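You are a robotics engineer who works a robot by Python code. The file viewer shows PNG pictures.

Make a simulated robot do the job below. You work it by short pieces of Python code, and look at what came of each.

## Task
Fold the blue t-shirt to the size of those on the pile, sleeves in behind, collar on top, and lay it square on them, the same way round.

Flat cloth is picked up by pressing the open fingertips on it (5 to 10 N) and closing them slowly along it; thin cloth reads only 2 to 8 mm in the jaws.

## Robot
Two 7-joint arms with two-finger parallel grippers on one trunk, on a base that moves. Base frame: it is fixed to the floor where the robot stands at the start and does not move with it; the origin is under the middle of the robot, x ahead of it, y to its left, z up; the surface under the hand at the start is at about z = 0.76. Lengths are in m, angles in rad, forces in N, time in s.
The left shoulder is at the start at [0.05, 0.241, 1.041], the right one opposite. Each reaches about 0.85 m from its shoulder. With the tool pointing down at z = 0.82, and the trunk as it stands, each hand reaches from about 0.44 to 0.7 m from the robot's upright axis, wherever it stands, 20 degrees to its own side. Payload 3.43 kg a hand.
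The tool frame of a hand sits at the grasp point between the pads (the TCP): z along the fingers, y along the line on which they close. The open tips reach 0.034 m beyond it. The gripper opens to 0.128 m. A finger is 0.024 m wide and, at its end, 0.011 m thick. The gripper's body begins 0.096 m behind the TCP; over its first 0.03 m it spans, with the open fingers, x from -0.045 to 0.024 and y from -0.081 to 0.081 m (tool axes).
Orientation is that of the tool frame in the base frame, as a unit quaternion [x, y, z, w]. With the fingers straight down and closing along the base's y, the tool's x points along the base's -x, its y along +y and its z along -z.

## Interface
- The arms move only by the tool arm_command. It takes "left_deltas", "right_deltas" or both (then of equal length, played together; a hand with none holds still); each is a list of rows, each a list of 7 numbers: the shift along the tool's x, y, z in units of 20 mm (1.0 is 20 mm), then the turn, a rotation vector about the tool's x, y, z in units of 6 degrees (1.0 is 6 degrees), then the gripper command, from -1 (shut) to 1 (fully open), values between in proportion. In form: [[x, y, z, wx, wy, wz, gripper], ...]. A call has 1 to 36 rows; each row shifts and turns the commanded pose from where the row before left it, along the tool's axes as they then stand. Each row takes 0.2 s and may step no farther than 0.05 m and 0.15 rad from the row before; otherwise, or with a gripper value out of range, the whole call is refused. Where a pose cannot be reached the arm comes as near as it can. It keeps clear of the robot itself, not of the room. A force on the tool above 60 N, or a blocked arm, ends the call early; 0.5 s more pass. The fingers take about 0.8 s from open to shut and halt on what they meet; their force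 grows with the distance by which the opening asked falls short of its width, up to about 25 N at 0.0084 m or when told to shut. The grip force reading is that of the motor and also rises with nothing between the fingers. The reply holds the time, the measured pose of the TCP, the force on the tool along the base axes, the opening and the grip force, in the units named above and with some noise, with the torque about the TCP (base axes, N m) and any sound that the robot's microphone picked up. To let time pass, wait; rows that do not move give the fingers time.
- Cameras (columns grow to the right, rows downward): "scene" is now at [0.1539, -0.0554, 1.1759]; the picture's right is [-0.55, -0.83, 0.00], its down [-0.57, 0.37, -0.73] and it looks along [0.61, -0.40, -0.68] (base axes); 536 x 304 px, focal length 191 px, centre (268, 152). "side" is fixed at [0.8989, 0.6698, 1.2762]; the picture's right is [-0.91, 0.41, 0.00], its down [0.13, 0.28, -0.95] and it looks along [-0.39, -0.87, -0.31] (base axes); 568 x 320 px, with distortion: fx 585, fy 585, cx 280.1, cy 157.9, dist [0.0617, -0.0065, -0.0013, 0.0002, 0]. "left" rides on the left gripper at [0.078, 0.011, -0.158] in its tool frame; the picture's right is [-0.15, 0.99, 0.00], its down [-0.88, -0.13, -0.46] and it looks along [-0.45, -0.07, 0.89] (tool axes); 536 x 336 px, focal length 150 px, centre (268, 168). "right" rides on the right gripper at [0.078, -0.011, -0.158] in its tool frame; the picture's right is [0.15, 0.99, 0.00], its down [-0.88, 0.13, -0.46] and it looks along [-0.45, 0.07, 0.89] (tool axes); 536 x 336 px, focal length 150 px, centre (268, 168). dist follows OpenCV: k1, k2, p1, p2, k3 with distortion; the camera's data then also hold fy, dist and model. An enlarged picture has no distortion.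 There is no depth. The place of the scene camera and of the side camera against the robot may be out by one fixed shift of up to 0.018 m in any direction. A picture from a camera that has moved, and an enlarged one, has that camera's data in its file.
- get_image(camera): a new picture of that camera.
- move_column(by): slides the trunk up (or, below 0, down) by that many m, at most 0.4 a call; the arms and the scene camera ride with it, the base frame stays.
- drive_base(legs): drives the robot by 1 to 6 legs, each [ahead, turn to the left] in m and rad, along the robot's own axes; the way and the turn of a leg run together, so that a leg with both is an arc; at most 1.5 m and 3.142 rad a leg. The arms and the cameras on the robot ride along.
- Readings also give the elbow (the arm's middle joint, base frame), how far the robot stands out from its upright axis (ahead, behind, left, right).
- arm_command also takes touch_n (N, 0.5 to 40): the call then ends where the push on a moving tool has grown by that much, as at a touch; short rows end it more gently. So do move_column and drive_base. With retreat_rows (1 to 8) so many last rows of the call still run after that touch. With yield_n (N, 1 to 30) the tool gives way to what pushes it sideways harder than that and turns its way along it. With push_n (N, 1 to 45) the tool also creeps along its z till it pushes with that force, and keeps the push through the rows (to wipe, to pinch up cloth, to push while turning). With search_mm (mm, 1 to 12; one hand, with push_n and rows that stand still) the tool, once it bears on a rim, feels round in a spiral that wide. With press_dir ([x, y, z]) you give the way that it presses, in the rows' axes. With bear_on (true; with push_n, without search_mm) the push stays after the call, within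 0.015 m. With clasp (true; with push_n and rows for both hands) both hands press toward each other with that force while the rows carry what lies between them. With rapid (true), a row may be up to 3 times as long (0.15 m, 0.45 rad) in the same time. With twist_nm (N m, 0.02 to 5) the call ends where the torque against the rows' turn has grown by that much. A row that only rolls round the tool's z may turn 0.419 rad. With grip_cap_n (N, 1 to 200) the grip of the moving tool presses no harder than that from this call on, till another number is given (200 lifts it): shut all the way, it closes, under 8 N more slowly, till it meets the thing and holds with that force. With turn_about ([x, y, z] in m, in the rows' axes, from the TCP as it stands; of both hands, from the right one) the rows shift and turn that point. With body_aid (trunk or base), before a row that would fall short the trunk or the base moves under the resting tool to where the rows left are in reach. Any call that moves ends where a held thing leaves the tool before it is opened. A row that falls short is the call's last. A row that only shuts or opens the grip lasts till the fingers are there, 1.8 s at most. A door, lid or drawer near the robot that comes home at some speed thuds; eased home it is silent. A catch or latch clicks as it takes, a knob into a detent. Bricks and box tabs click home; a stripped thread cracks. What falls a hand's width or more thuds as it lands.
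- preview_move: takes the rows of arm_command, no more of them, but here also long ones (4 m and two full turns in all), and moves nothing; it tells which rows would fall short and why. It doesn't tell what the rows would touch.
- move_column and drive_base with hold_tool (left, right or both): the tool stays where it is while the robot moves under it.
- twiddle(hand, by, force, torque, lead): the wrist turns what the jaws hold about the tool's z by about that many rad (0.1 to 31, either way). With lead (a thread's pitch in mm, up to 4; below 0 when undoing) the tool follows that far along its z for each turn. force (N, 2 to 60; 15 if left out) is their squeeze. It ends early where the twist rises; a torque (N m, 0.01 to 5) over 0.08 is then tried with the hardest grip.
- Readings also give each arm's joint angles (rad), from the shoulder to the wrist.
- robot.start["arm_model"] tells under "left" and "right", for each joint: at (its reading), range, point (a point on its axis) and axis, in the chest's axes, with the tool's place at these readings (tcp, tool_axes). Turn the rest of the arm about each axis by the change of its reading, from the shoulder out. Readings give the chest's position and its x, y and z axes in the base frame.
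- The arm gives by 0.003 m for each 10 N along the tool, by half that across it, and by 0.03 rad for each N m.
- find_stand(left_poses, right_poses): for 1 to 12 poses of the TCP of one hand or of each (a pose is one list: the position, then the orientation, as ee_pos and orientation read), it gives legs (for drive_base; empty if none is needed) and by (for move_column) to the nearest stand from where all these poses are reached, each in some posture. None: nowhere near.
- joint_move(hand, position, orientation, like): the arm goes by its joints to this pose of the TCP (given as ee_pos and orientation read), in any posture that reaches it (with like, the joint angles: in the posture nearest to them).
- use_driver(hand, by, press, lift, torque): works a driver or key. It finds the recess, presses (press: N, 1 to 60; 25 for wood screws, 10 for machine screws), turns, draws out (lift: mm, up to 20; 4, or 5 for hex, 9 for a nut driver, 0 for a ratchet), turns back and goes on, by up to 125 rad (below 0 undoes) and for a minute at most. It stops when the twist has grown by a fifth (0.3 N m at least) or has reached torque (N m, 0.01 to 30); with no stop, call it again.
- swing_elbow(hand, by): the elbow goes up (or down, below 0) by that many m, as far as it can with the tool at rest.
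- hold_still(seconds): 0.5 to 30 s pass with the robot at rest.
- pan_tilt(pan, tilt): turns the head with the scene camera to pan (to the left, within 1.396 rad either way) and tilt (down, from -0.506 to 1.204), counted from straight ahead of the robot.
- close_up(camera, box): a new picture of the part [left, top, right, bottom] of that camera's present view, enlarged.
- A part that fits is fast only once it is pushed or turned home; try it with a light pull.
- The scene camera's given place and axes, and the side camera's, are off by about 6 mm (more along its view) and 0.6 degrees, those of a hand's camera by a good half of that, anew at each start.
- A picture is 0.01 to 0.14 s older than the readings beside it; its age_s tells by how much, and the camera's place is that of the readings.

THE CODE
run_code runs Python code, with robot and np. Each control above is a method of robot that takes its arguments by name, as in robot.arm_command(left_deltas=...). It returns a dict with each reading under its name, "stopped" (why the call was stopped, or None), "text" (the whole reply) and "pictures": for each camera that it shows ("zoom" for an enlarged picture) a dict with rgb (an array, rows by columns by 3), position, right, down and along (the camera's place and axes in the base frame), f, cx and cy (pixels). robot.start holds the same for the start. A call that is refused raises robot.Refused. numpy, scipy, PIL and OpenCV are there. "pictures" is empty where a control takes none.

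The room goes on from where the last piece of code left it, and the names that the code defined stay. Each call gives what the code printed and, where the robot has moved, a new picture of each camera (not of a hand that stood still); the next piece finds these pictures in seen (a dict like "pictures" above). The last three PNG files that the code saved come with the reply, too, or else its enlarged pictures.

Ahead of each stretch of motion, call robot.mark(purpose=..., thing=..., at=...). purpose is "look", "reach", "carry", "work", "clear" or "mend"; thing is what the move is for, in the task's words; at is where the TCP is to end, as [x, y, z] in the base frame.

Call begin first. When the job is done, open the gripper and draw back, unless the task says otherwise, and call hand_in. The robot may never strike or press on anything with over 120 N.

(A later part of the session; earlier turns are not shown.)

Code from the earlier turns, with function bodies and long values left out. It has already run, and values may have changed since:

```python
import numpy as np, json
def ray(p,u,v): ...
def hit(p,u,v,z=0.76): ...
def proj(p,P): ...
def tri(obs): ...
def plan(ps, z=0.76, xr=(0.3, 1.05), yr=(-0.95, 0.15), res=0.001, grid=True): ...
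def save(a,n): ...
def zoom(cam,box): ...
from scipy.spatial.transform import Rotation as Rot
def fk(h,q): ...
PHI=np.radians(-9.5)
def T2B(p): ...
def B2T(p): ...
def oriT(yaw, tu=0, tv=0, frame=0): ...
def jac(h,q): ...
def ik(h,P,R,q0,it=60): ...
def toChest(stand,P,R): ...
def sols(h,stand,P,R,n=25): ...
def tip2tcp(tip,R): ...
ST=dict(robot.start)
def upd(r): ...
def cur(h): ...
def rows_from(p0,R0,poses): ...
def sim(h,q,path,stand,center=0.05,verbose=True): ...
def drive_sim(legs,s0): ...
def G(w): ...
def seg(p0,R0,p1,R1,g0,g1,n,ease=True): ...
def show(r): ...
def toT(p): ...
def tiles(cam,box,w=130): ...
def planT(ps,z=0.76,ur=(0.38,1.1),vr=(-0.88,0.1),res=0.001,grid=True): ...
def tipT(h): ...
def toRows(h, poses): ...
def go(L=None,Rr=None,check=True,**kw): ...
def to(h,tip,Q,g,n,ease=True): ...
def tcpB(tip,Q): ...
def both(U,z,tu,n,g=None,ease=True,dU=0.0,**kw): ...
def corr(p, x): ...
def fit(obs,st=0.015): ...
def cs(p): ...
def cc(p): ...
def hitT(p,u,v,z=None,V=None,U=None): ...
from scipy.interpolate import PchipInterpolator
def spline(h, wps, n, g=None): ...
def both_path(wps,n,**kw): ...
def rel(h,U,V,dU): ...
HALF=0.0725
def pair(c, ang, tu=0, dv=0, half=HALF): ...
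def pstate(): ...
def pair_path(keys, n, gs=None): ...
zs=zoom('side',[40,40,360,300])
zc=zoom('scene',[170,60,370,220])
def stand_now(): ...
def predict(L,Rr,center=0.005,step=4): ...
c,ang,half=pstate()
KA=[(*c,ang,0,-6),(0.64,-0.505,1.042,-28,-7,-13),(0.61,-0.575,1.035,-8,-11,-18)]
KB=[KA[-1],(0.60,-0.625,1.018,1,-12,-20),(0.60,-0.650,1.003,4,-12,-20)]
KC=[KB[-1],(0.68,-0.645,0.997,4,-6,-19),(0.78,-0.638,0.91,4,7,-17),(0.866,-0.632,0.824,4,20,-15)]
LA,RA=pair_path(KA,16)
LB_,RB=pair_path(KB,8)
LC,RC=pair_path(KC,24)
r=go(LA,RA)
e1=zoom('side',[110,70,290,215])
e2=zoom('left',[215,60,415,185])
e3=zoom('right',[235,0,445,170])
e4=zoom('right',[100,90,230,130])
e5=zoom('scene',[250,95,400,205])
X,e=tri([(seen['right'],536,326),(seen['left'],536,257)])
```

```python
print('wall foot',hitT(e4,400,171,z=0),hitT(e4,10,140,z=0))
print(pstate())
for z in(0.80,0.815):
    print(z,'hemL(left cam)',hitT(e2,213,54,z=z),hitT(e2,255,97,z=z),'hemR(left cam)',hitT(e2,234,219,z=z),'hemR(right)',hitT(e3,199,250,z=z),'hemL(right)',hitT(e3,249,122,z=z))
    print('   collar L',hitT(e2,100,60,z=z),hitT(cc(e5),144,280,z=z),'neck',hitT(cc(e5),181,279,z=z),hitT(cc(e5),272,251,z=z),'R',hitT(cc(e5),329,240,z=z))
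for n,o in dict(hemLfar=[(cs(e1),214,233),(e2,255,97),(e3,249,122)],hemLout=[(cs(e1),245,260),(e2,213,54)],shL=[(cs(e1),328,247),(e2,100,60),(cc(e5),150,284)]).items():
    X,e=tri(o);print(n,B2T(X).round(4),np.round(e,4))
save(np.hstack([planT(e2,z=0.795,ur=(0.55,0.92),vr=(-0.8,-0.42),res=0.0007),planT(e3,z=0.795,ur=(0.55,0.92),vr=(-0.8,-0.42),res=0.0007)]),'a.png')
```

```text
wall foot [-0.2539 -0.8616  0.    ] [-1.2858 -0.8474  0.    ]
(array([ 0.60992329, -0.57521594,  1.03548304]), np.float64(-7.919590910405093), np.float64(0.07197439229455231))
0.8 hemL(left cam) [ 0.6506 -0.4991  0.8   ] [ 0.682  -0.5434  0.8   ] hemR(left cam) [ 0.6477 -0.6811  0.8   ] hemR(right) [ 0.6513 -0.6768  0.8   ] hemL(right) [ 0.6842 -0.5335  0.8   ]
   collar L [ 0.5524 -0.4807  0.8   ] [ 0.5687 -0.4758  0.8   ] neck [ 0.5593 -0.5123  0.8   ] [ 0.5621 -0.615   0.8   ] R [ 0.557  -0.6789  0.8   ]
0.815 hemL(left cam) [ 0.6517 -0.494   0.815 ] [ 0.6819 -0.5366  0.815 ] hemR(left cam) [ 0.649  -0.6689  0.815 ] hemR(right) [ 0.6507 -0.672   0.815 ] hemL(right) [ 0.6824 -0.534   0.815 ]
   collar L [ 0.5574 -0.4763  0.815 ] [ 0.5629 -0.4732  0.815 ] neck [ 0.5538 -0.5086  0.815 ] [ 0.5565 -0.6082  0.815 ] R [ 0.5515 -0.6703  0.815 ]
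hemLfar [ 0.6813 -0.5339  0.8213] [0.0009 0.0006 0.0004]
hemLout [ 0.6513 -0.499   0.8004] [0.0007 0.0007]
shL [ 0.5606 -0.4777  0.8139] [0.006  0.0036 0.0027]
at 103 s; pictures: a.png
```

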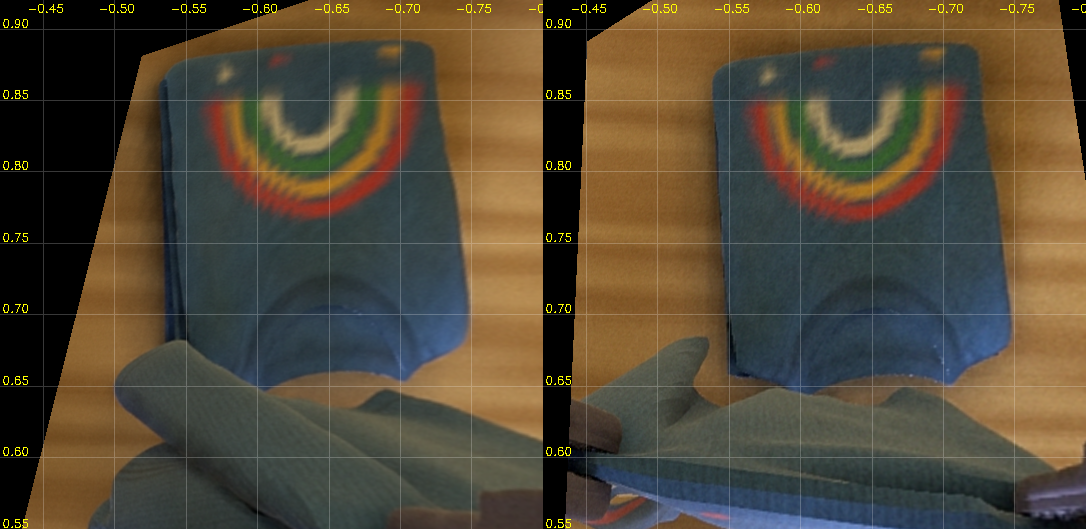

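```python
def pair(c,ang,tu=0,tvl=-3,tvr=10,half=HALF):
    a=np.radians(ang);e=np.array([-np.sin(a),np.cos(a),0]);c=np.array(c,float)
    return (c+half*e,oriT(-90,tu,tvl,ang)),(c-half*e,oriT(-90,tu,tvr,ang))
def pair_path(keys,n):
    K=np.array(keys,float);w=np.array([1,1,1,0.0025,0.002,0.001,0.001])
    d=np.r_[0,np.cumsum(np.linalg.norm(np.diff(K,axis=0)*w,axis=1))];d/=d[-1];f=PchipInterpolator(d,K);L=[];Rr=[]
    for i in range(1,n+1):
        s=i/n;s=min(1,0.4*s+0.6*(3*s*s-2*s**3));k=f(s);a,b=pair(k[:3],*k[3:])
        L.append((*a,-1));Rr.append((*b,-1))
    return L,Rr
r=upd(robot.swing_elbow(hand='right',by=0.065));show(r)
c,ang,half=pstate()
KB=[(*c,ang,-11,-21,-8),(0.595,-0.635,1.028,2,-12,-13,-4),(0.594,-0.650,0.997,4,-12,-11,-2)]
KC=[KB[-1],(0.69,-0.644,0.985,4,-5,-10,-1),(0.775,-0.638,0.907,4,7,-10,0),(0.868,-0.631,0.824,4,22,-11,0)]
LB_,RB=pair_path(KB,12);LC,RC=pair_path(KC,24)
predict(LB_+LC,RB+RC,center=0.003,step=6)
```

```text
stopped None
left tipT [ 0.6199 -0.5035  1.0349] z [-0.23 -0.33 -0.92] F [0.3, 0.7, 0.4] gap 0.0072 3.2 q [1.766, 0.335, -1.531, 1.613, 1.998, -1.326, -0.133] elbT [ 0.66  -0.116  1.25 ]
right tipT [ 0.6001 -0.6465  1.035 ] z [-0.2  -0.11 -0.97] F [0.5, 1.2, 0.3] gap 0.008 4.5 q [2.391, 0.391, -2.403, 1.641, -0.796, 1.431, -0.948] elbT [ 0.397 -0.739  1.394]
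base [0.1811, -0.3716, -0.436] chest [0.183, -0.37, 1.1907] out [0.53, 0.28, 0.38, 0.42] t 103.8
left 5 True True [ 1.81  0.1  -1.57  1.46  2.   -1.36  0.08] [ 0.65 -0.18  1.27]
left 11 True True [ 1.77 -0.02 -1.62  1.35  1.96 -1.35  0.13] [ 0.64 -0.22  1.25]
left 17 True True [ 1.76 -0.04 -1.64  1.17  1.91 -1.41 -0.03] [ 0.64 -0.23  1.25]
left 23 True True [ 1.7  -0.06 -1.73  1.03  1.76 -1.31 -0.16] [ 0.64 -0.23  1.23]
left 29 True True [ 1.58 -0.1  -1.86  0.9   1.55 -1.12 -0.2 ] [ 0.64 -0.25  1.19]
left 35 True True [ 1.48 -0.15 -1.92  0.76  1.41 -0.98 -0.22] [ 0.63 -0.26  1.15]
right 5 True True [ 2.35  0.54 -2.39  1.62 -0.9   1.49 -1.16] [ 0.38 -0.78  1.37]
right 11 True True [ 2.26  0.63 -2.37  1.6  -0.98  1.47 -1.26] [ 0.38 -0.8   1.34]
right 17 True True [ 2.12  0.53 -2.28  1.37 -1.    1.45 -1.33] [ 0.42 -0.78  1.32]
right 23 True True [ 1.94  0.46 -2.21  1.17 -1.08  1.26 -1.38] [ 0.45 -0.77  1.28]
right 29 True True [ 1.73  0.39 -2.17  1.01 -1.18  0.97 -1.4 ] [ 0.48 -0.76  1.23]
right 35 True True [ 1.57  0.32 -2.11  0.83 -1.24  0.8  -1.45] [ 0.49 -0.74  1.18]
at 104 s; pictures: scene, side
```

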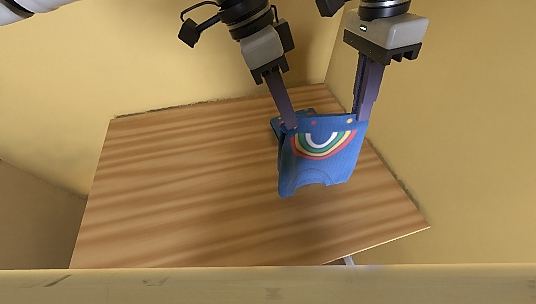

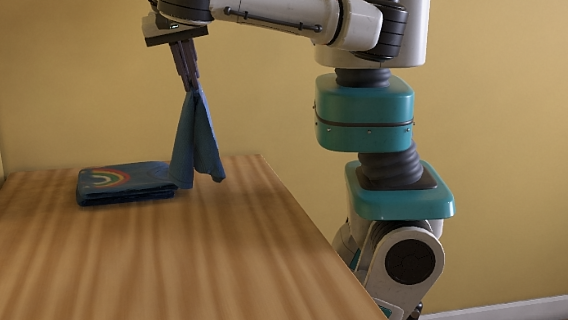

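```python
KB=[(*c,ang,-11,-21,-8),(0.596,-0.635,1.028,2,-17,-16,-7),(0.595,-0.650,0.997,4,-20,-15,-7)]
KC=[KB[-1],(0.69,-0.644,0.985,4,-8,-12,-3),(0.775,-0.638,0.907,4,6,-10,0),(0.868,-0.631,0.824,4,22,-11,0)]
LB_,RB=pair_path(KB,12);LC,RC=pair_path(KC,24)
st=stand_now()
q=sim('right',ST['right_joint angles'],[(str(i),RB[i][0],RB[i][1]) for i in(5,11)],st,center=0.003)
el=st[1]+(Rot.from_euler('z',st[2],degrees=True).as_matrix()@fk('right',q)[2][3])[1];print(el)
if el>-0.785:
    r=go(LB_,RB)
    e1=zoom('side',[60,80,270,230]);e2=zoom('left',[215,60,435,200]);e3=zoom('right',[235,0,465,170])
```

```text
right 5 True True [ 2.32  0.48 -2.39  1.56 -0.89  1.55 -1.18] [ 0.4  -0.76  1.37]
right 11 True True [ 2.19  0.49 -2.38  1.47 -0.96  1.58 -1.29] [ 0.42 -0.77  1.34]
-0.7719710722212296
stopped None
left tipT [ 0.5903 -0.5778  0.9971] z [-0.31 -0.28 -0.91] F [1.1, 1.0, 0.3] gap 0.0072 2.7 q [1.705, 0.049, -1.581, 1.33, 2.035, -1.323, 0.068] elbT [ 0.65  -0.204  1.231]
right tipT [ 0.6    -0.7222  0.9968] z [-0.33 -0.15 -0.93] F [-0.8, 0.7, 1.2] gap 0.0076 4.7 q [2.108, 0.545, -2.227, 1.468, -1.063, 1.672, -1.239] elbT [ 0.417 -0.787  1.319]
base [0.1811, -0.3716, -0.436] chest [0.183, -0.3698, 1.19] out [0.58, 0.28, 0.3, 0.46] t 107.0
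at 108 s; pictures: scene, right, left, side, 162_zoom.png, 163_zoom.png, 164_zoom.png
```

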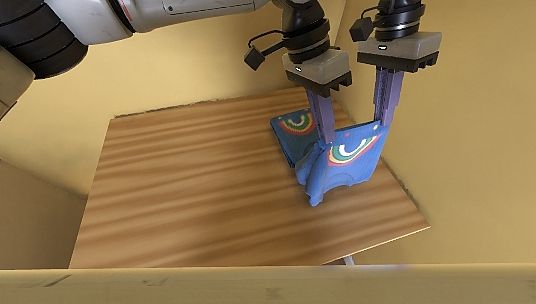

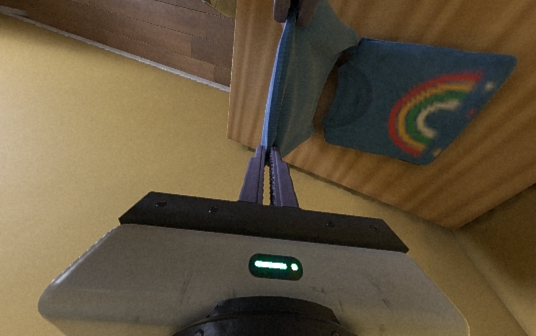

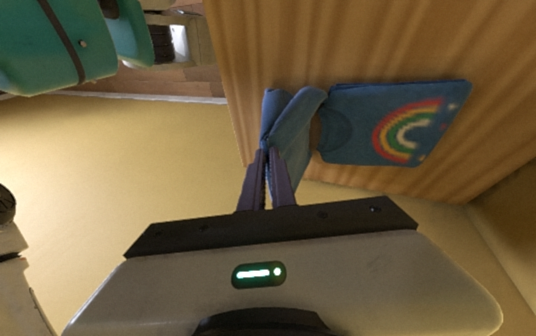

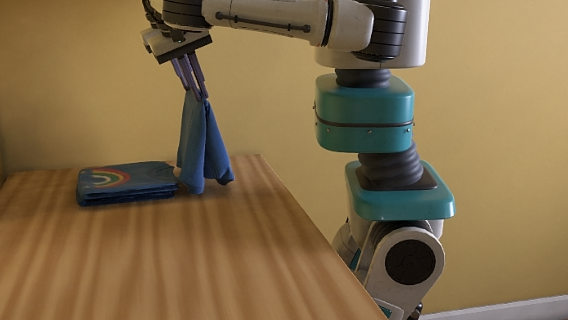

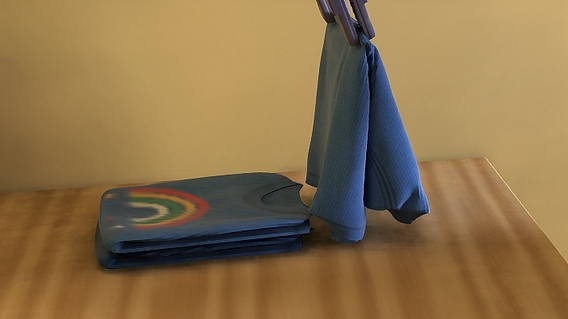

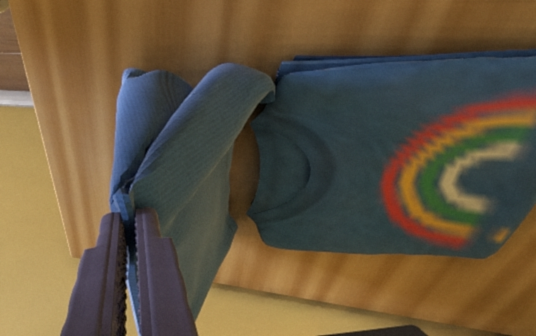

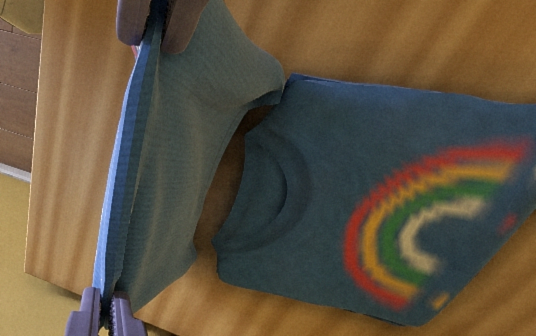

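```python
c,ang,half=pstate()
KC=[(*c,ang,-20,-15,-7),(0.69,-0.645,0.987,4,-9,-12,-3),(0.765,-0.639,0.918,4,4,-10,0)]
LC,RC=pair_path(KC,18)
r=go(LC,RC)
e1=zoom('side',[50,110,240,225]);e2=zoom('left',[165,50,385,200]);e3=zoom('scene',[260,85,400,195])
```

```text
stopped None
left tipT [ 0.7597 -0.5669  0.9178] z [ 0.08 -0.18 -0.98] F [-0.5, 0.9, -0.2] gap 0.0072 2.2 q [1.667, -0.068, -1.782, 0.977, 1.745, -1.255, -0.204] elbT [ 0.639 -0.238  1.217]
right tipT [ 0.7695 -0.7122  0.9177] z [ 0.07  0.01 -1.  ] F [0.2, 1.1, 1.6] gap 0.0076 3.7 q [1.838, 0.44, -2.133, 1.089, -1.148, 1.236, -1.386] elbT [ 0.463 -0.768  1.257]
base [0.1811, -0.3716, -0.436] chest [0.183, -0.3699, 1.1912] out [0.67, 0.28, 0.3, 0.43] t 111.6
at 112 s; pictures: scene, right, left, side, 168_zoom.png, 169_zoom.png, 170_zoom.png
```

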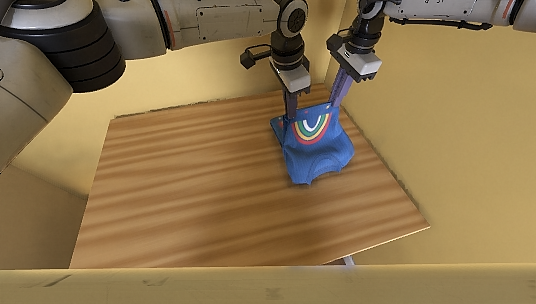

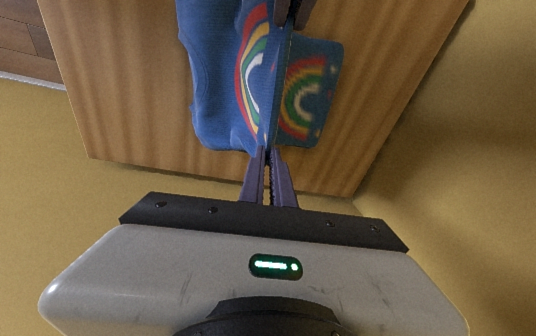

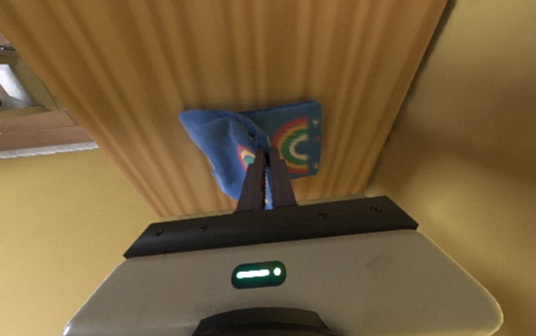

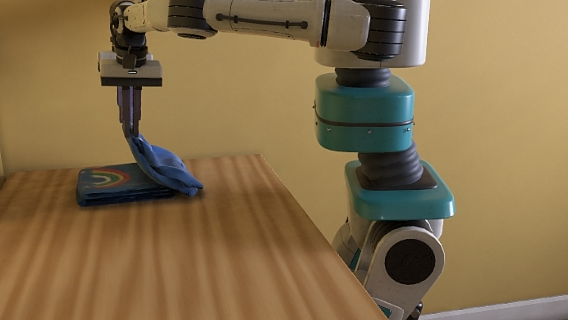

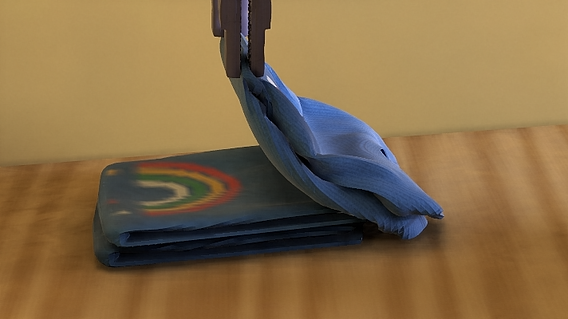

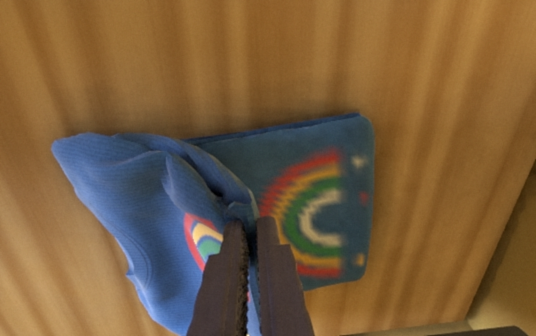

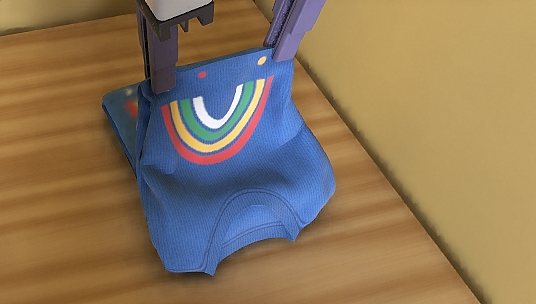

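```python
e4=zoom('right',[160,0,380,165])
for n,o in dict(shL=[(cs(e1),443,215),(e2,52,148),(cc(e3),165,271)],neckL=[(cc(e3),214,276),(e2,78,200)]).items():
    X,e=tri(o);print(n,B2T(X).round(4),np.round(e,4))
save(np.hstack([planT(cc(e3),z=0.79,ur=(0.53,0.92),vr=(-0.82,-0.48),res=0.0008),planT(e2,z=0.79,ur=(0.53,0.92),vr=(-0.82,-0.48),res=0.0008),planT(e4,z=0.79,ur=(0.53,0.92),vr=(-0.82,-0.48),res=0.0008)]),'a.png');save(e4['rgb'],'b.png')
```

```text
shL [ 0.6011 -0.5327  0.7873] [0.0023 0.0065 0.0056]
neckL [ 0.5927 -0.5907  0.7669] [0.0066 0.0066]
at 113 s; pictures: a.png, b.png
```

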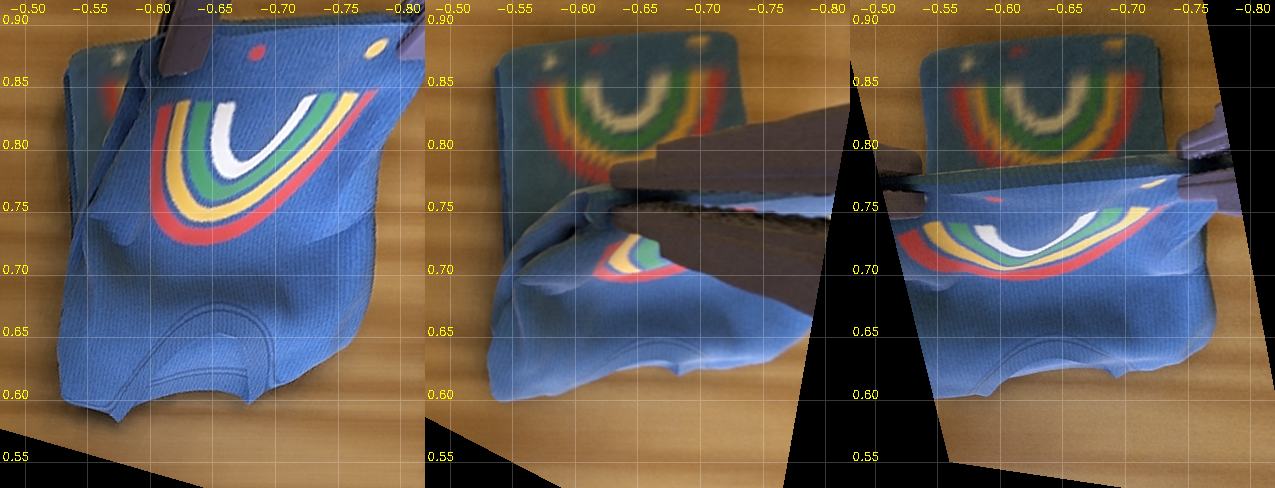

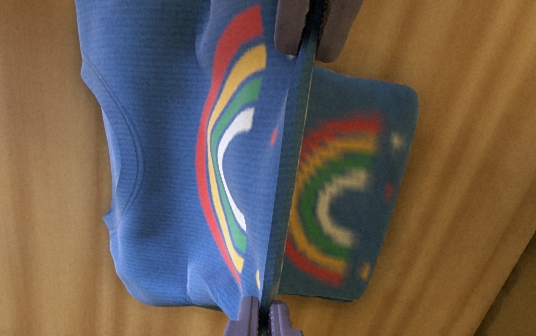

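```python
c,ang,half=pstate()
KD=[(*c,ang,4,-10,0),(0.822,-0.638,0.873,4,13,-10,1),(0.868,-0.634,0.828,4,21,-10,2)]
LD,RD=pair_path(KD,14)
r=go(LD,RD)
if r:
    e1=zoom('side',[50,130,220,225]);e2=zoom('left',[135,50,355,200]);e3=zoom('scene',[255,90,375,185]);e4=zoom('right',[130,0,350,175])
    save(np.hstack([planT(cc(e3),z=0.81,ur=(0.58,0.93),vr=(-0.8,-0.48),res=0.0008),planT(e2,z=0.81,ur=(0.58,0.93),vr=(-0.8,-0.48),res=0.0008),planT(e4,z=0.81,ur=(0.58,0.93),vr=(-0.8,-0.48),res=0.0008)]),'a.png');save(e1['rgb'],'b.png');save(e3['rgb'],'c.png')
```

```text
stopped None
left tipT [ 0.8635 -0.5607  0.8293] z [ 0.37 -0.15 -0.92] F [-0.1, -0.4, -0.3] gap 0.0072 3.4 q [1.497, -0.185, -1.976, 0.7, 1.492, -0.988, -0.248] elbT [ 0.623 -0.27   1.162]
right tipT [ 0.8728 -0.7062  0.8285] z [ 0.36  0.06 -0.93] F [-1.0, 0.6, 2.3] gap 0.0072 3.4 q [1.546, 0.314, -2.047, 0.763, -1.201, 0.857, -1.536] elbT [ 0.491 -0.737  1.175]
base [0.1811, -0.3716, -0.436] chest [0.1829, -0.3697, 1.1913] out [0.73, 0.28, 0.3, 0.39] t 116.3
at 117 s; pictures: scene, right, left, side, a.png, b.png, c.png
```

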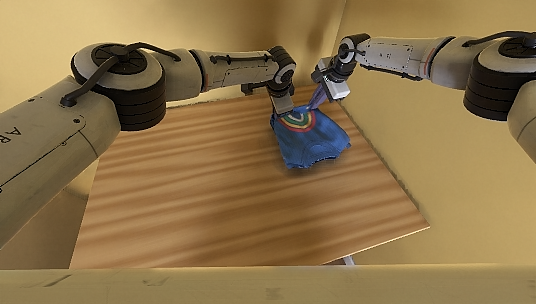

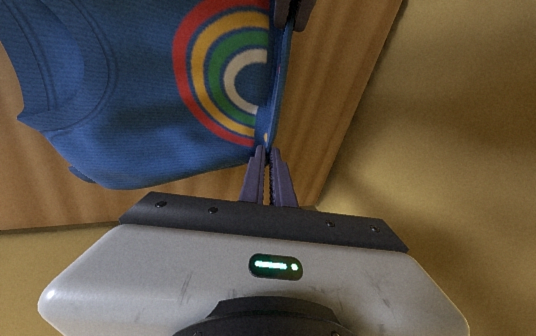

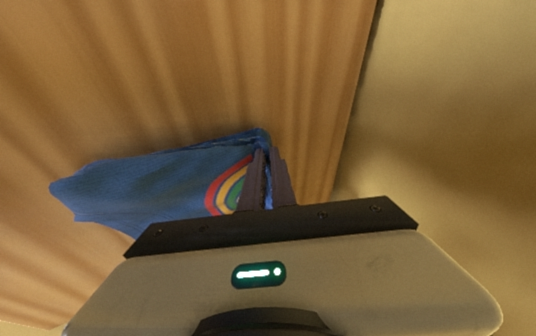

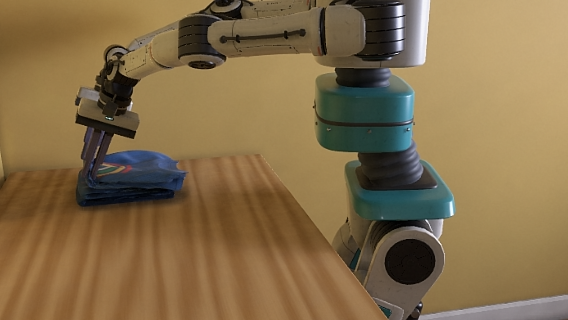

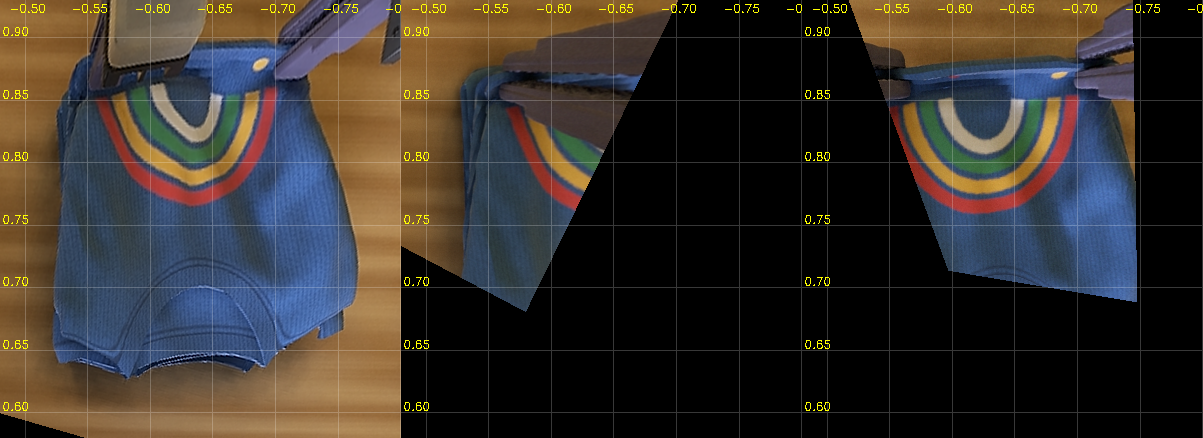

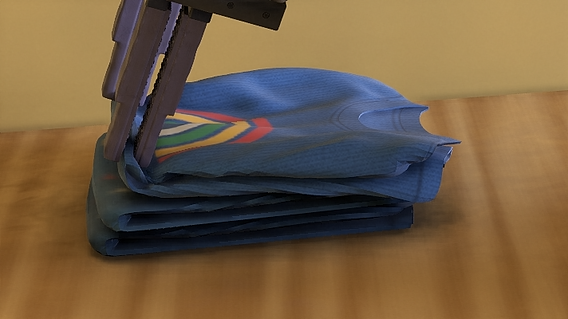

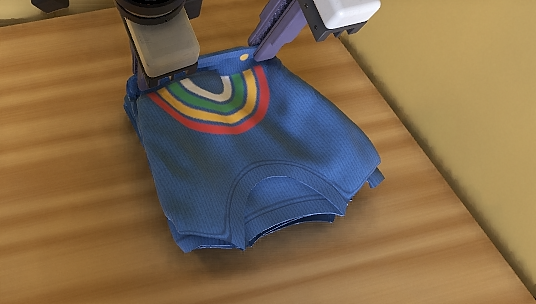

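```python
f1=zoom('right',[0,60,170,200]);f2=zoom('left',[40,135,180,240]);f3=zoom('scene',[300,115,365,175]);f4=zoom('side',[110,145,205,205])
save(np.hstack([f1['rgb'],f2['rgb']]),'a.png');save(f3['rgb'],'b.png');save(f4['rgb'],'c.png')
for V in(-0.70,-0.72,-0.74): print('hump',hitT(cs(e1),280,68,V=V))
for z in(0.79,0.805,0.82,0.835):
    print(z,'right edge: scene',hitT(cc(e3),381,160,z=z),hitT(cc(e3),345,112,z=z),'rightcam',hitT(seen['right'],112,190,z=z),hitT(seen['right'],170,182,z=z))
    print('   left edge: scene',hitT(cc(e3),166,218,z=z),hitT(cc(e3),183,251,z=z),'leftcam',hitT(seen['left'],97,161,z=z),hitT(seen['left'],50,184,z=z),'side',hitT(cs(e1),400,174,z=z),hitT(cs(e1),432,200,z=z))
```

```text
hump [ 0.7518 -0.7     0.8424]
hump [ 0.7516 -0.72    0.8366]
hump [ 0.7514 -0.74    0.8309]
0.79 right edge: scene [ 0.7027 -0.7781  0.79  ] [ 0.7787 -0.7754  0.79  ] rightcam [ 0.6855 -0.7813  0.79  ] [ 0.7486 -0.77    0.79  ]
   left edge: scene [ 0.6954 -0.528   0.79  ] [ 0.6536 -0.5316  0.79  ] leftcam [ 0.6728 -0.5323  0.79  ] [ 0.623  -0.5462  0.79  ] side [ 0.6737 -0.5805  0.79  ] [ 0.6566 -0.5196  0.79  ]
0.805 right edge: scene [ 0.6931 -0.7667  0.805 ] [ 0.7669 -0.7642  0.805 ] rightcam [ 0.6925 -0.7714  0.805 ] [ 0.7512 -0.761   0.805 ]
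   left edge: scene [ 0.686  -0.5239  0.805 ] [ 0.6454 -0.5274  0.805 ] leftcam [ 0.682  -0.5268  0.805 ] [ 0.6358 -0.5397  0.805 ] side [ 0.6765 -0.5377  0.805 ] [ 0.66   -0.4787  0.805 ]
0.82 right edge: scene [ 0.6834 -0.7554  0.82  ] [ 0.7551 -0.7529  0.82  ] rightcam [ 0.6995 -0.7616  0.82  ] [ 0.7538 -0.7519  0.82  ]
   left edge: scene [ 0.6766 -0.5198  0.82  ] [ 0.6372 -0.5231  0.82  ] leftcam [ 0.6913 -0.5212  0.82  ] [ 0.6487 -0.5331  0.82  ] side [ 0.6794 -0.4949  0.82  ] [ 0.6634 -0.4379  0.82  ]
0.835 right edge: scene [ 0.6738 -0.744   0.835 ] [ 0.7432 -0.7416  0.835 ] rightcam [ 0.7065 -0.7518  0.835 ] [ 0.7564 -0.7429  0.835 ]
   left edge: scene [ 0.6672 -0.5157  0.835 ] [ 0.629  -0.5189  0.835 ] leftcam [ 0.7006 -0.5157  0.835 ] [ 0.6616 -0.5266  0.835 ] side [ 0.6822 -0.4522  0.835 ] [ 0.6667 -0.397   0.835 ]
at 117 s; pictures: a.png, b.png, c.png
```

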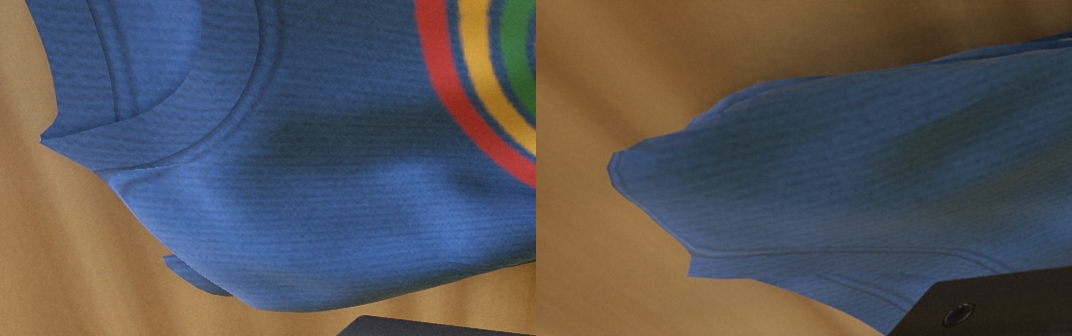

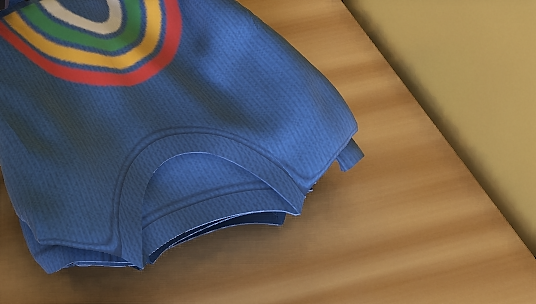

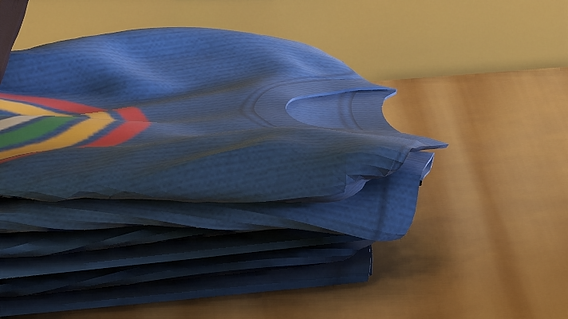

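```python
c,ang,half=pstate()
KE=[(*c,ang,21,-10,2),(0.83,-0.634,0.92,4,10,-9,2),(0.76,-0.625,1.02,0,0,-9,3),(0.725,-0.615,1.05,-15,-3,-9,3)]
LE,RE=pair_path(KE,16)
predict(LE,RE,center=0.006,step=4)
```

```text
left 3 True True [ 1.56 -0.17 -1.83  0.69  1.58 -1.16 -0.35] [ 0.63 -0.27  1.18]
left 7 True True [ 1.67 -0.13 -1.68  0.74  1.69 -1.38 -0.37] [ 0.63 -0.26  1.22]
left 11 True True [ 1.77 -0.08 -1.57  0.83  1.79 -1.55 -0.38] [ 0.63 -0.24  1.25]
left 15 True True [ 1.79 -0.12 -1.51  0.73  1.84 -1.67 -0.67] [ 0.63 -0.25  1.26]
right 3 True True [ 1.64  0.32 -1.99  0.76 -1.2   1.09 -1.53] [ 0.49 -0.74  1.2 ]
right 7 True True [ 1.77  0.34 -1.95  0.8  -1.19  1.37 -1.5 ] [ 0.49 -0.74  1.24]
right 11 True True [ 1.91  0.42 -1.92  0.97 -1.15  1.58 -1.34] [ 0.46 -0.76  1.28]
right 15 True True [ 2.01  0.55 -1.91  1.23 -1.11  1.62 -0.96] [ 0.43 -0.79  1.3 ]
at 117 s; pictures: none, as the robot has not moved
```

```python
KE=[(*c,ang,21,-10,2),(0.83,-0.633,0.92,4,10,-9,2),(0.775,-0.62,1.015,-2,2,-9,2),(0.745,-0.595,1.052,-18,0,-9,2)]
LE,RE=pair_path(KE,16)
robot.mark(purpose='mend',thing='blue t-shirt',at=tcpB([0.61,-0.23,0.78],oriT(-180,10)))
r=go(LE,RE)
r=upd(robot.drive_base(legs=[[0.0,float(np.radians(15.5))]]));show(r)
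print(pstate(),stand_now())
g1_=zoom('scene',[305,105,415,190]);g2_=zoom('side',[50,60,260,230])
```

```text
stopped None
left tipT [ 0.7686 -0.5265  1.0527] z [-0.05 -0.15 -0.99] F [0.4, 0.1, 0.5] gap 0.0072 2.8 q [1.834, -0.051, -1.614, 0.768, 1.909, -1.611, -0.773] elbT [ 0.632 -0.231  1.271]
right tipT [ 0.7235 -0.6632  1.0522] z [ 0.01  0.03 -1.  ] F [0.9, 0.1, -1.5] gap 0.0072 3.2 q [2.101, 0.449, -2.072, 1.223, -1.014, 1.499, -0.892] elbT [ 0.435 -0.763  1.328]
base [0.1811, -0.3716, -0.436] chest [0.1831, -0.3698, 1.1912] out [0.63, 0.28, 0.29, 0.43] t 120.3
stopped None
left tipT [ 0.8004 -0.3779  1.0521] z [-0.01 -0.16 -0.99] F [0.8, 1.5, -0.8] gap 0.0038 24.0 q [1.833, -0.047, -1.614, 0.777, 1.908, -1.607, -0.768] elbT [ 0.59  -0.129  1.27 ]
right tipT [ 0.794  -0.522   1.0516] z [-0.    0.03 -1.  ] F [0.2, 0.4, 0.1] gap 0.0068 2.8 q [2.1, 0.449, -2.072, 1.223, -1.016, 1.501, -0.895] elbT [ 0.543 -0.695  1.328]
base [0.1873, -0.3715, -0.167] chest [0.1832, -0.3694, 1.1912] out [0.63, 0.28, 0.29, 0.43] t 122.0
(array([ 0.79722353, -0.44997549,  1.05186807]), np.float64(-2.553478029489559), np.float64(0.07210022355750208)) (np.float64(0.2416561078065551), np.float64(-0.33409717981417714), np.float64(-0.0683951786847478), np.float64(1.1912))
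at 122 s; pictures: scene, right, left, side, 187_zoom.png, 188_zoom.png
```

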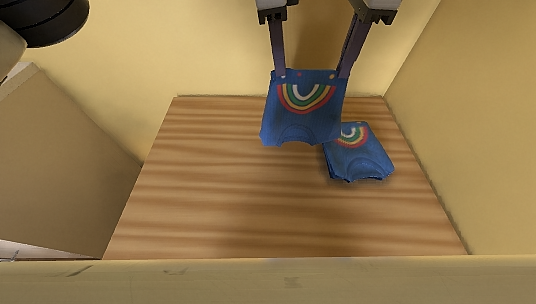

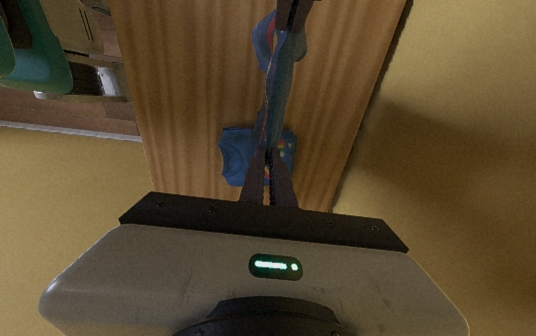

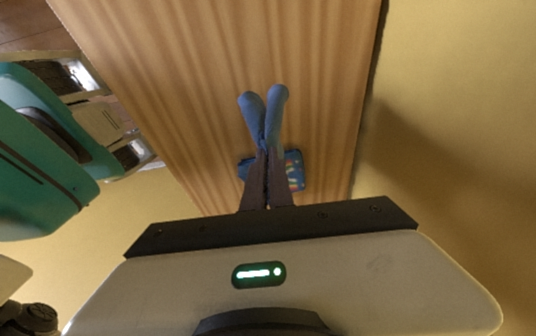

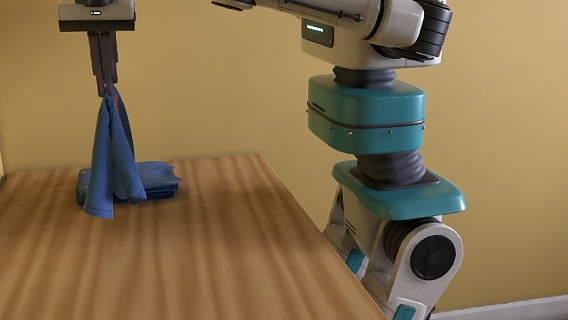

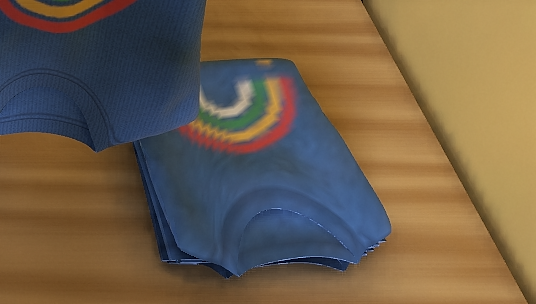

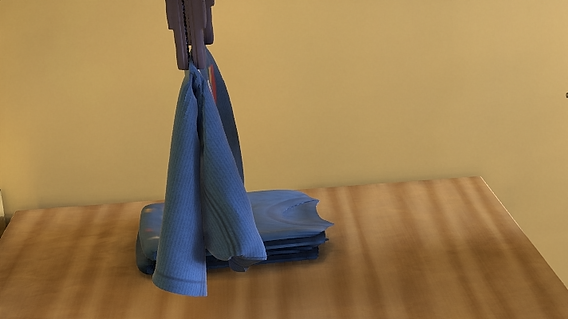

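```python
c,ang,half=pstate()
KF=[(*c,ang,0,-9,2),(0.735,-0.445,1.05,-48,0,-5,6),(0.70,-0.462,1.025,-86,0,-3,9),(0.70,-0.455,1.0,-89,0,-3,10)]
KG=[KF[-1],(0.70,-0.395,0.972,-89,2,-3,10),(0.70,-0.31,0.89,-89,6,-3,10),(0.70,-0.222,0.785,-89,12,-3,10)]
LF,RF=pair_path(KF,18);LG,RG=pair_path(KG,18)
predict(LF+LG,RF+RG,center=0.005,step=6)
r=go(LF+LG,RF+RG)
if r:
    h1=zoom('scene',[215,125,335,205]);h2=zoom('side',[70,170,260,290]);h3=zoom('left',[260,70,480,220])
```

```text
left 5 True True [ 1.82 -0.15 -1.59  0.62  1.88 -1.7  -1.27] [ 0.59 -0.16  1.27]
left 11 False False [ 1.8  -0.37 -1.57  0.4   1.79 -1.76 -2.02] [ 0.57 -0.22  1.26]
left 17 False False [ 1.7  -0.37 -1.48  0.5   1.63 -1.73 -2.23] [ 0.57 -0.22  1.24]
left 23 False True [ 1.64 -0.03 -1.57  0.94  1.7  -1.6  -2.15] [ 0.6  -0.12  1.21]
left 29 True True [ 1.46  0.32 -1.62  1.24  1.63 -1.38 -2.22] [ 0.59 -0.02  1.16]
left 35 True True [ 1.32  0.47 -1.62  1.25  1.6  -1.23 -2.39] [0.57 0.03 1.12]
right 5 True True [ 2.24  0.62 -2.1   1.65 -1.03  1.37 -0.22] [ 0.5  -0.74  1.35]
right 11 True True [ 2.43  0.64 -2.15  2.06 -1.07  1.2   0.84] [ 0.47 -0.75  1.38]
right 17 True True [ 2.39  0.53 -2.18  2.17 -1.21  1.09  1.36] [ 0.49 -0.72  1.38]
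right 23 True True [ 2.23  0.2  -2.1   2.01 -1.27  1.06  1.57] [ 0.54 -0.62  1.37]
right 29 True True [ 1.95 -0.22 -2.14  1.65 -1.36  1.08  1.69] [ 0.57 -0.49  1.29]
right 35 True True [ 1.48 -0.37 -1.99  1.24 -1.7   1.4   1.63] [ 0.57 -0.45  1.16]
PREVIEW left hand would fall short: row 10, 11, 12, 13, 14, 15, 32 (row 10: the arm would meet the robot's body; short by 0.005 m and 0.07 rad; another posture of the arm reaches the last pose; with body_aid the robot looks for a place from which the rows are in reach)
at 124 s; pictures: scene, side
```

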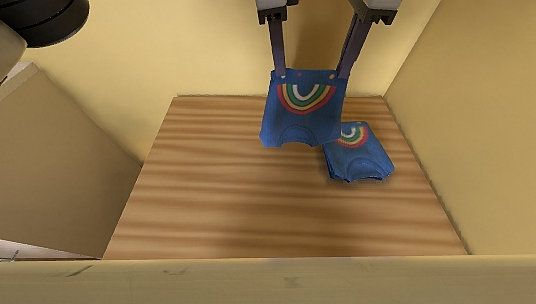

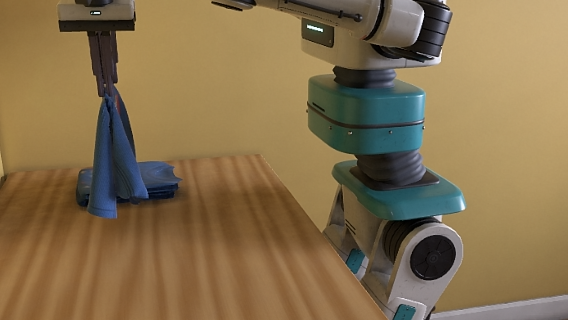

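```python
c,ang,half=pstate()
def along(F,angd,s,z,tu,tvl=-4,tvr=6):
    n=np.array([np.cos(np.radians(angd)),np.sin(np.radians(angd))]);p=np.array(F)-s*n
    return (p[0],p[1],z,angd,tu,tvl,tvr)
F=(0.745,-0.255);A=50
KF=[(*c,ang,0,-9,2),(0.775,-0.35,1.045,24,8,-6,4),along(F,A,-0.008,1.02,14),along(F,A,0.0,0.998,14)]
KG=[KF[-1],along(F,A,0.06,0.972,12),along(F,A,0.145,0.89,8),along(F,A,0.235,0.784,2)]
LF,RF=pair_path(KF,14);LG,RG=pair_path(KG,18)
predict(LF+LG,RF+RG,center=0.005,step=6)
r=go(LF+LG,RF+RG)
if r:
    h1=zoom('scene',[195,115,335,215]);h2=zoom('side',[60,170,280,300]);h3=zoom('left',[260,40,480,220])
```

```text
left 5 True True [ 1.94  0.34 -1.69  1.51  1.8  -1.48 -0.04] [ 0.57 -0.01  1.3 ]
left 11 True True [ 2.03  0.52 -1.81  1.9   1.71 -1.53  0.62] [0.54 0.04 1.31]
left 17 True True [ 1.96  0.41 -1.82  1.98  1.67 -1.47  0.82] [0.56 0.01 1.3 ]
left 23 True True [ 1.79  0.19 -1.88  2.01  1.53 -1.33  1.1 ] [ 0.59 -0.05  1.25]
left 29 True True [ 1.57  0.01 -1.97  1.91  1.34 -1.22  1.26] [ 0.6  -0.11  1.18]
left 31 True True [ 1.51 -0.01 -1.98  1.88  1.3  -1.22  1.27] [ 0.6  -0.12  1.16]
right 5 True True [ 2.04  0.35 -1.94  1.26 -1.09  1.38 -1.13] [ 0.56 -0.66  1.32]
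right 11 True True [ 1.88  0.11 -1.81  1.07 -1.11  1.3  -1.55] [ 0.59 -0.59  1.28]
right 17 True True [ 1.86  0.29 -1.85  1.38 -1.18  1.21 -1.45] [ 0.58 -0.65  1.27]
right 23 True True [ 1.79  0.51 -1.97  1.71 -1.34  1.1  -1.34] [ 0.57 -0.71  1.24]
right 29 True True [ 1.66  0.62 -2.08  1.82 -1.52  1.03 -1.3 ] [ 0.55 -0.74  1.2 ]
right 31 True True [ 1.6   0.64 -2.07  1.83 -1.57  1.04 -1.3 ] [ 0.55 -0.75  1.19]
stopped None
left tipT [ 0.5382 -0.3888  0.7835] z [ 0.08 -0.01 -1.  ] F [-0.4, 1.0, 0.3] gap 0.0034 24.4 q [1.581, -0.049, -2.03, 1.878, 1.347, -1.147, 1.29] elbT [ 0.601 -0.128  1.183]
right tipT [ 0.6498 -0.4823  0.7835] z [-0.06  0.09 -0.99] F [0.0, 1.1, 1.6] gap 0.0049 25.1 q [1.693, 0.6, -2.185, 1.827, -1.503, 0.955, -1.306] elbT [ 0.555 -0.737  1.21 ]
base [0.1873, -0.3716, -0.167] chest [0.183, -0.3697, 1.1889] out [0.48, 0.28, 0.3, 0.47] t 130.4
at 131 s; pictures: scene, right, left, side, 194_zoom.png, 195_zoom.png, 196_zoom.png
```

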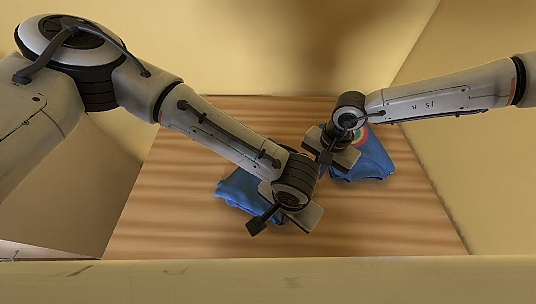

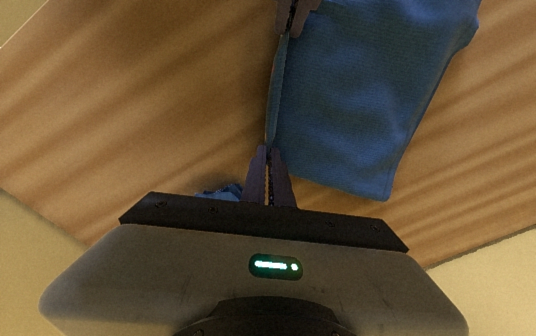

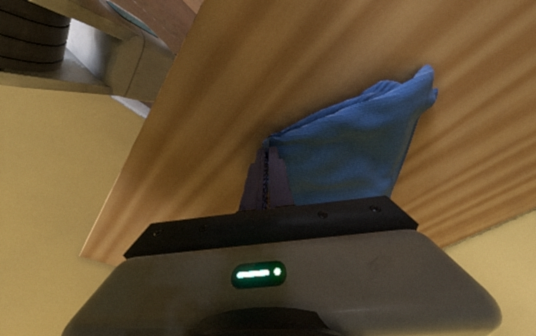

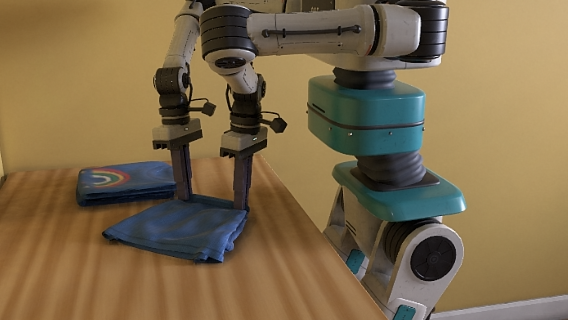

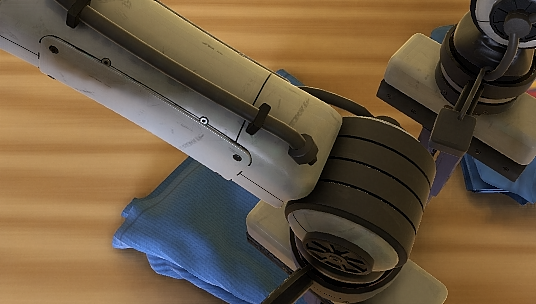

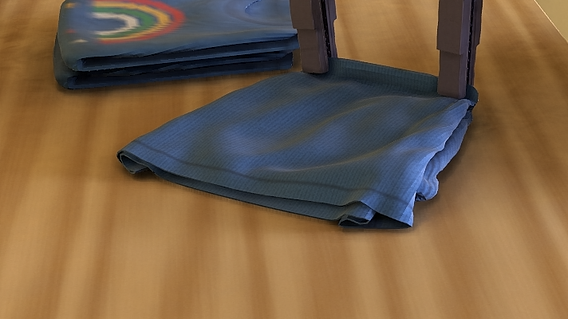

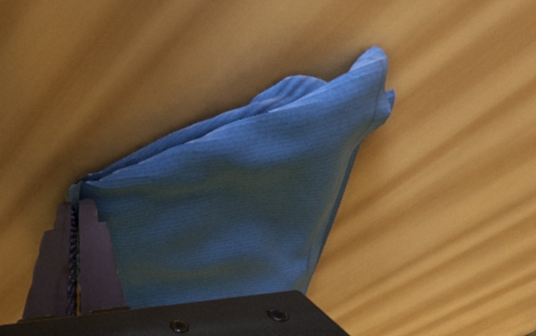

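```python
i1=zoom('left',[355,50,465,120]);i2=zoom('side',[180,225,260,275]);i3=zoom('scene',[205,170,265,215])
save(np.hstack([i1['rgb'],np.pad(i3['rgb'],((0,32),(0,0),(0,0)))]),'a.png');save(i2['rgb'],'b.png')
save(np.hstack([planT(h3,z=0.77,ur=(0.52,0.75),vr=(-0.35,-0.12),res=0.0005),planT(cc(i3),z=0.77,ur=(0.52,0.75),vr=(-0.35,-0.12),res=0.0005)]),'c.png')
```

```text
at 134 s; pictures: a.png, b.png, c.png
```

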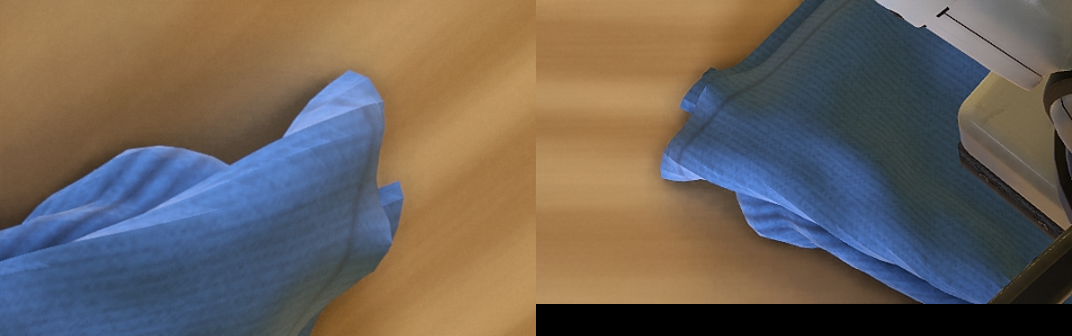

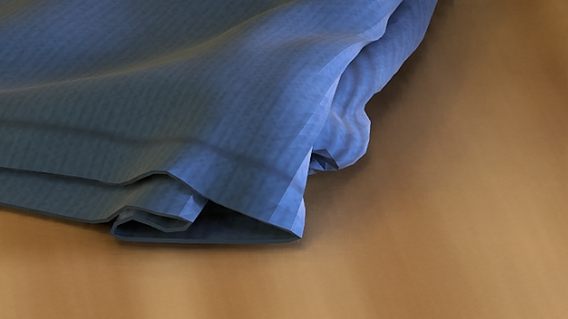

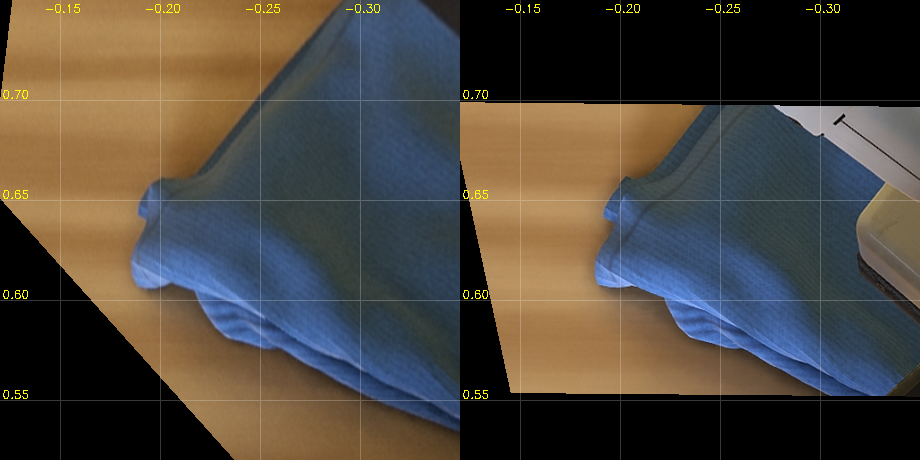

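```python
j1=zoom('right',[340,140,440,215]);j2=zoom('side',[90,205,170,255]);j3=zoom('right',[260,0,490,210])
save(j2['rgb'],'b.png');save(j1['rgb'],'a.png')
save(planT(j3,z=0.768,ur=(0.62,0.9),vr=(-0.55,-0.2),res=0.0005),'c.png')
```

```text
at 134 s; pictures: b.png, a.png, c.png
```

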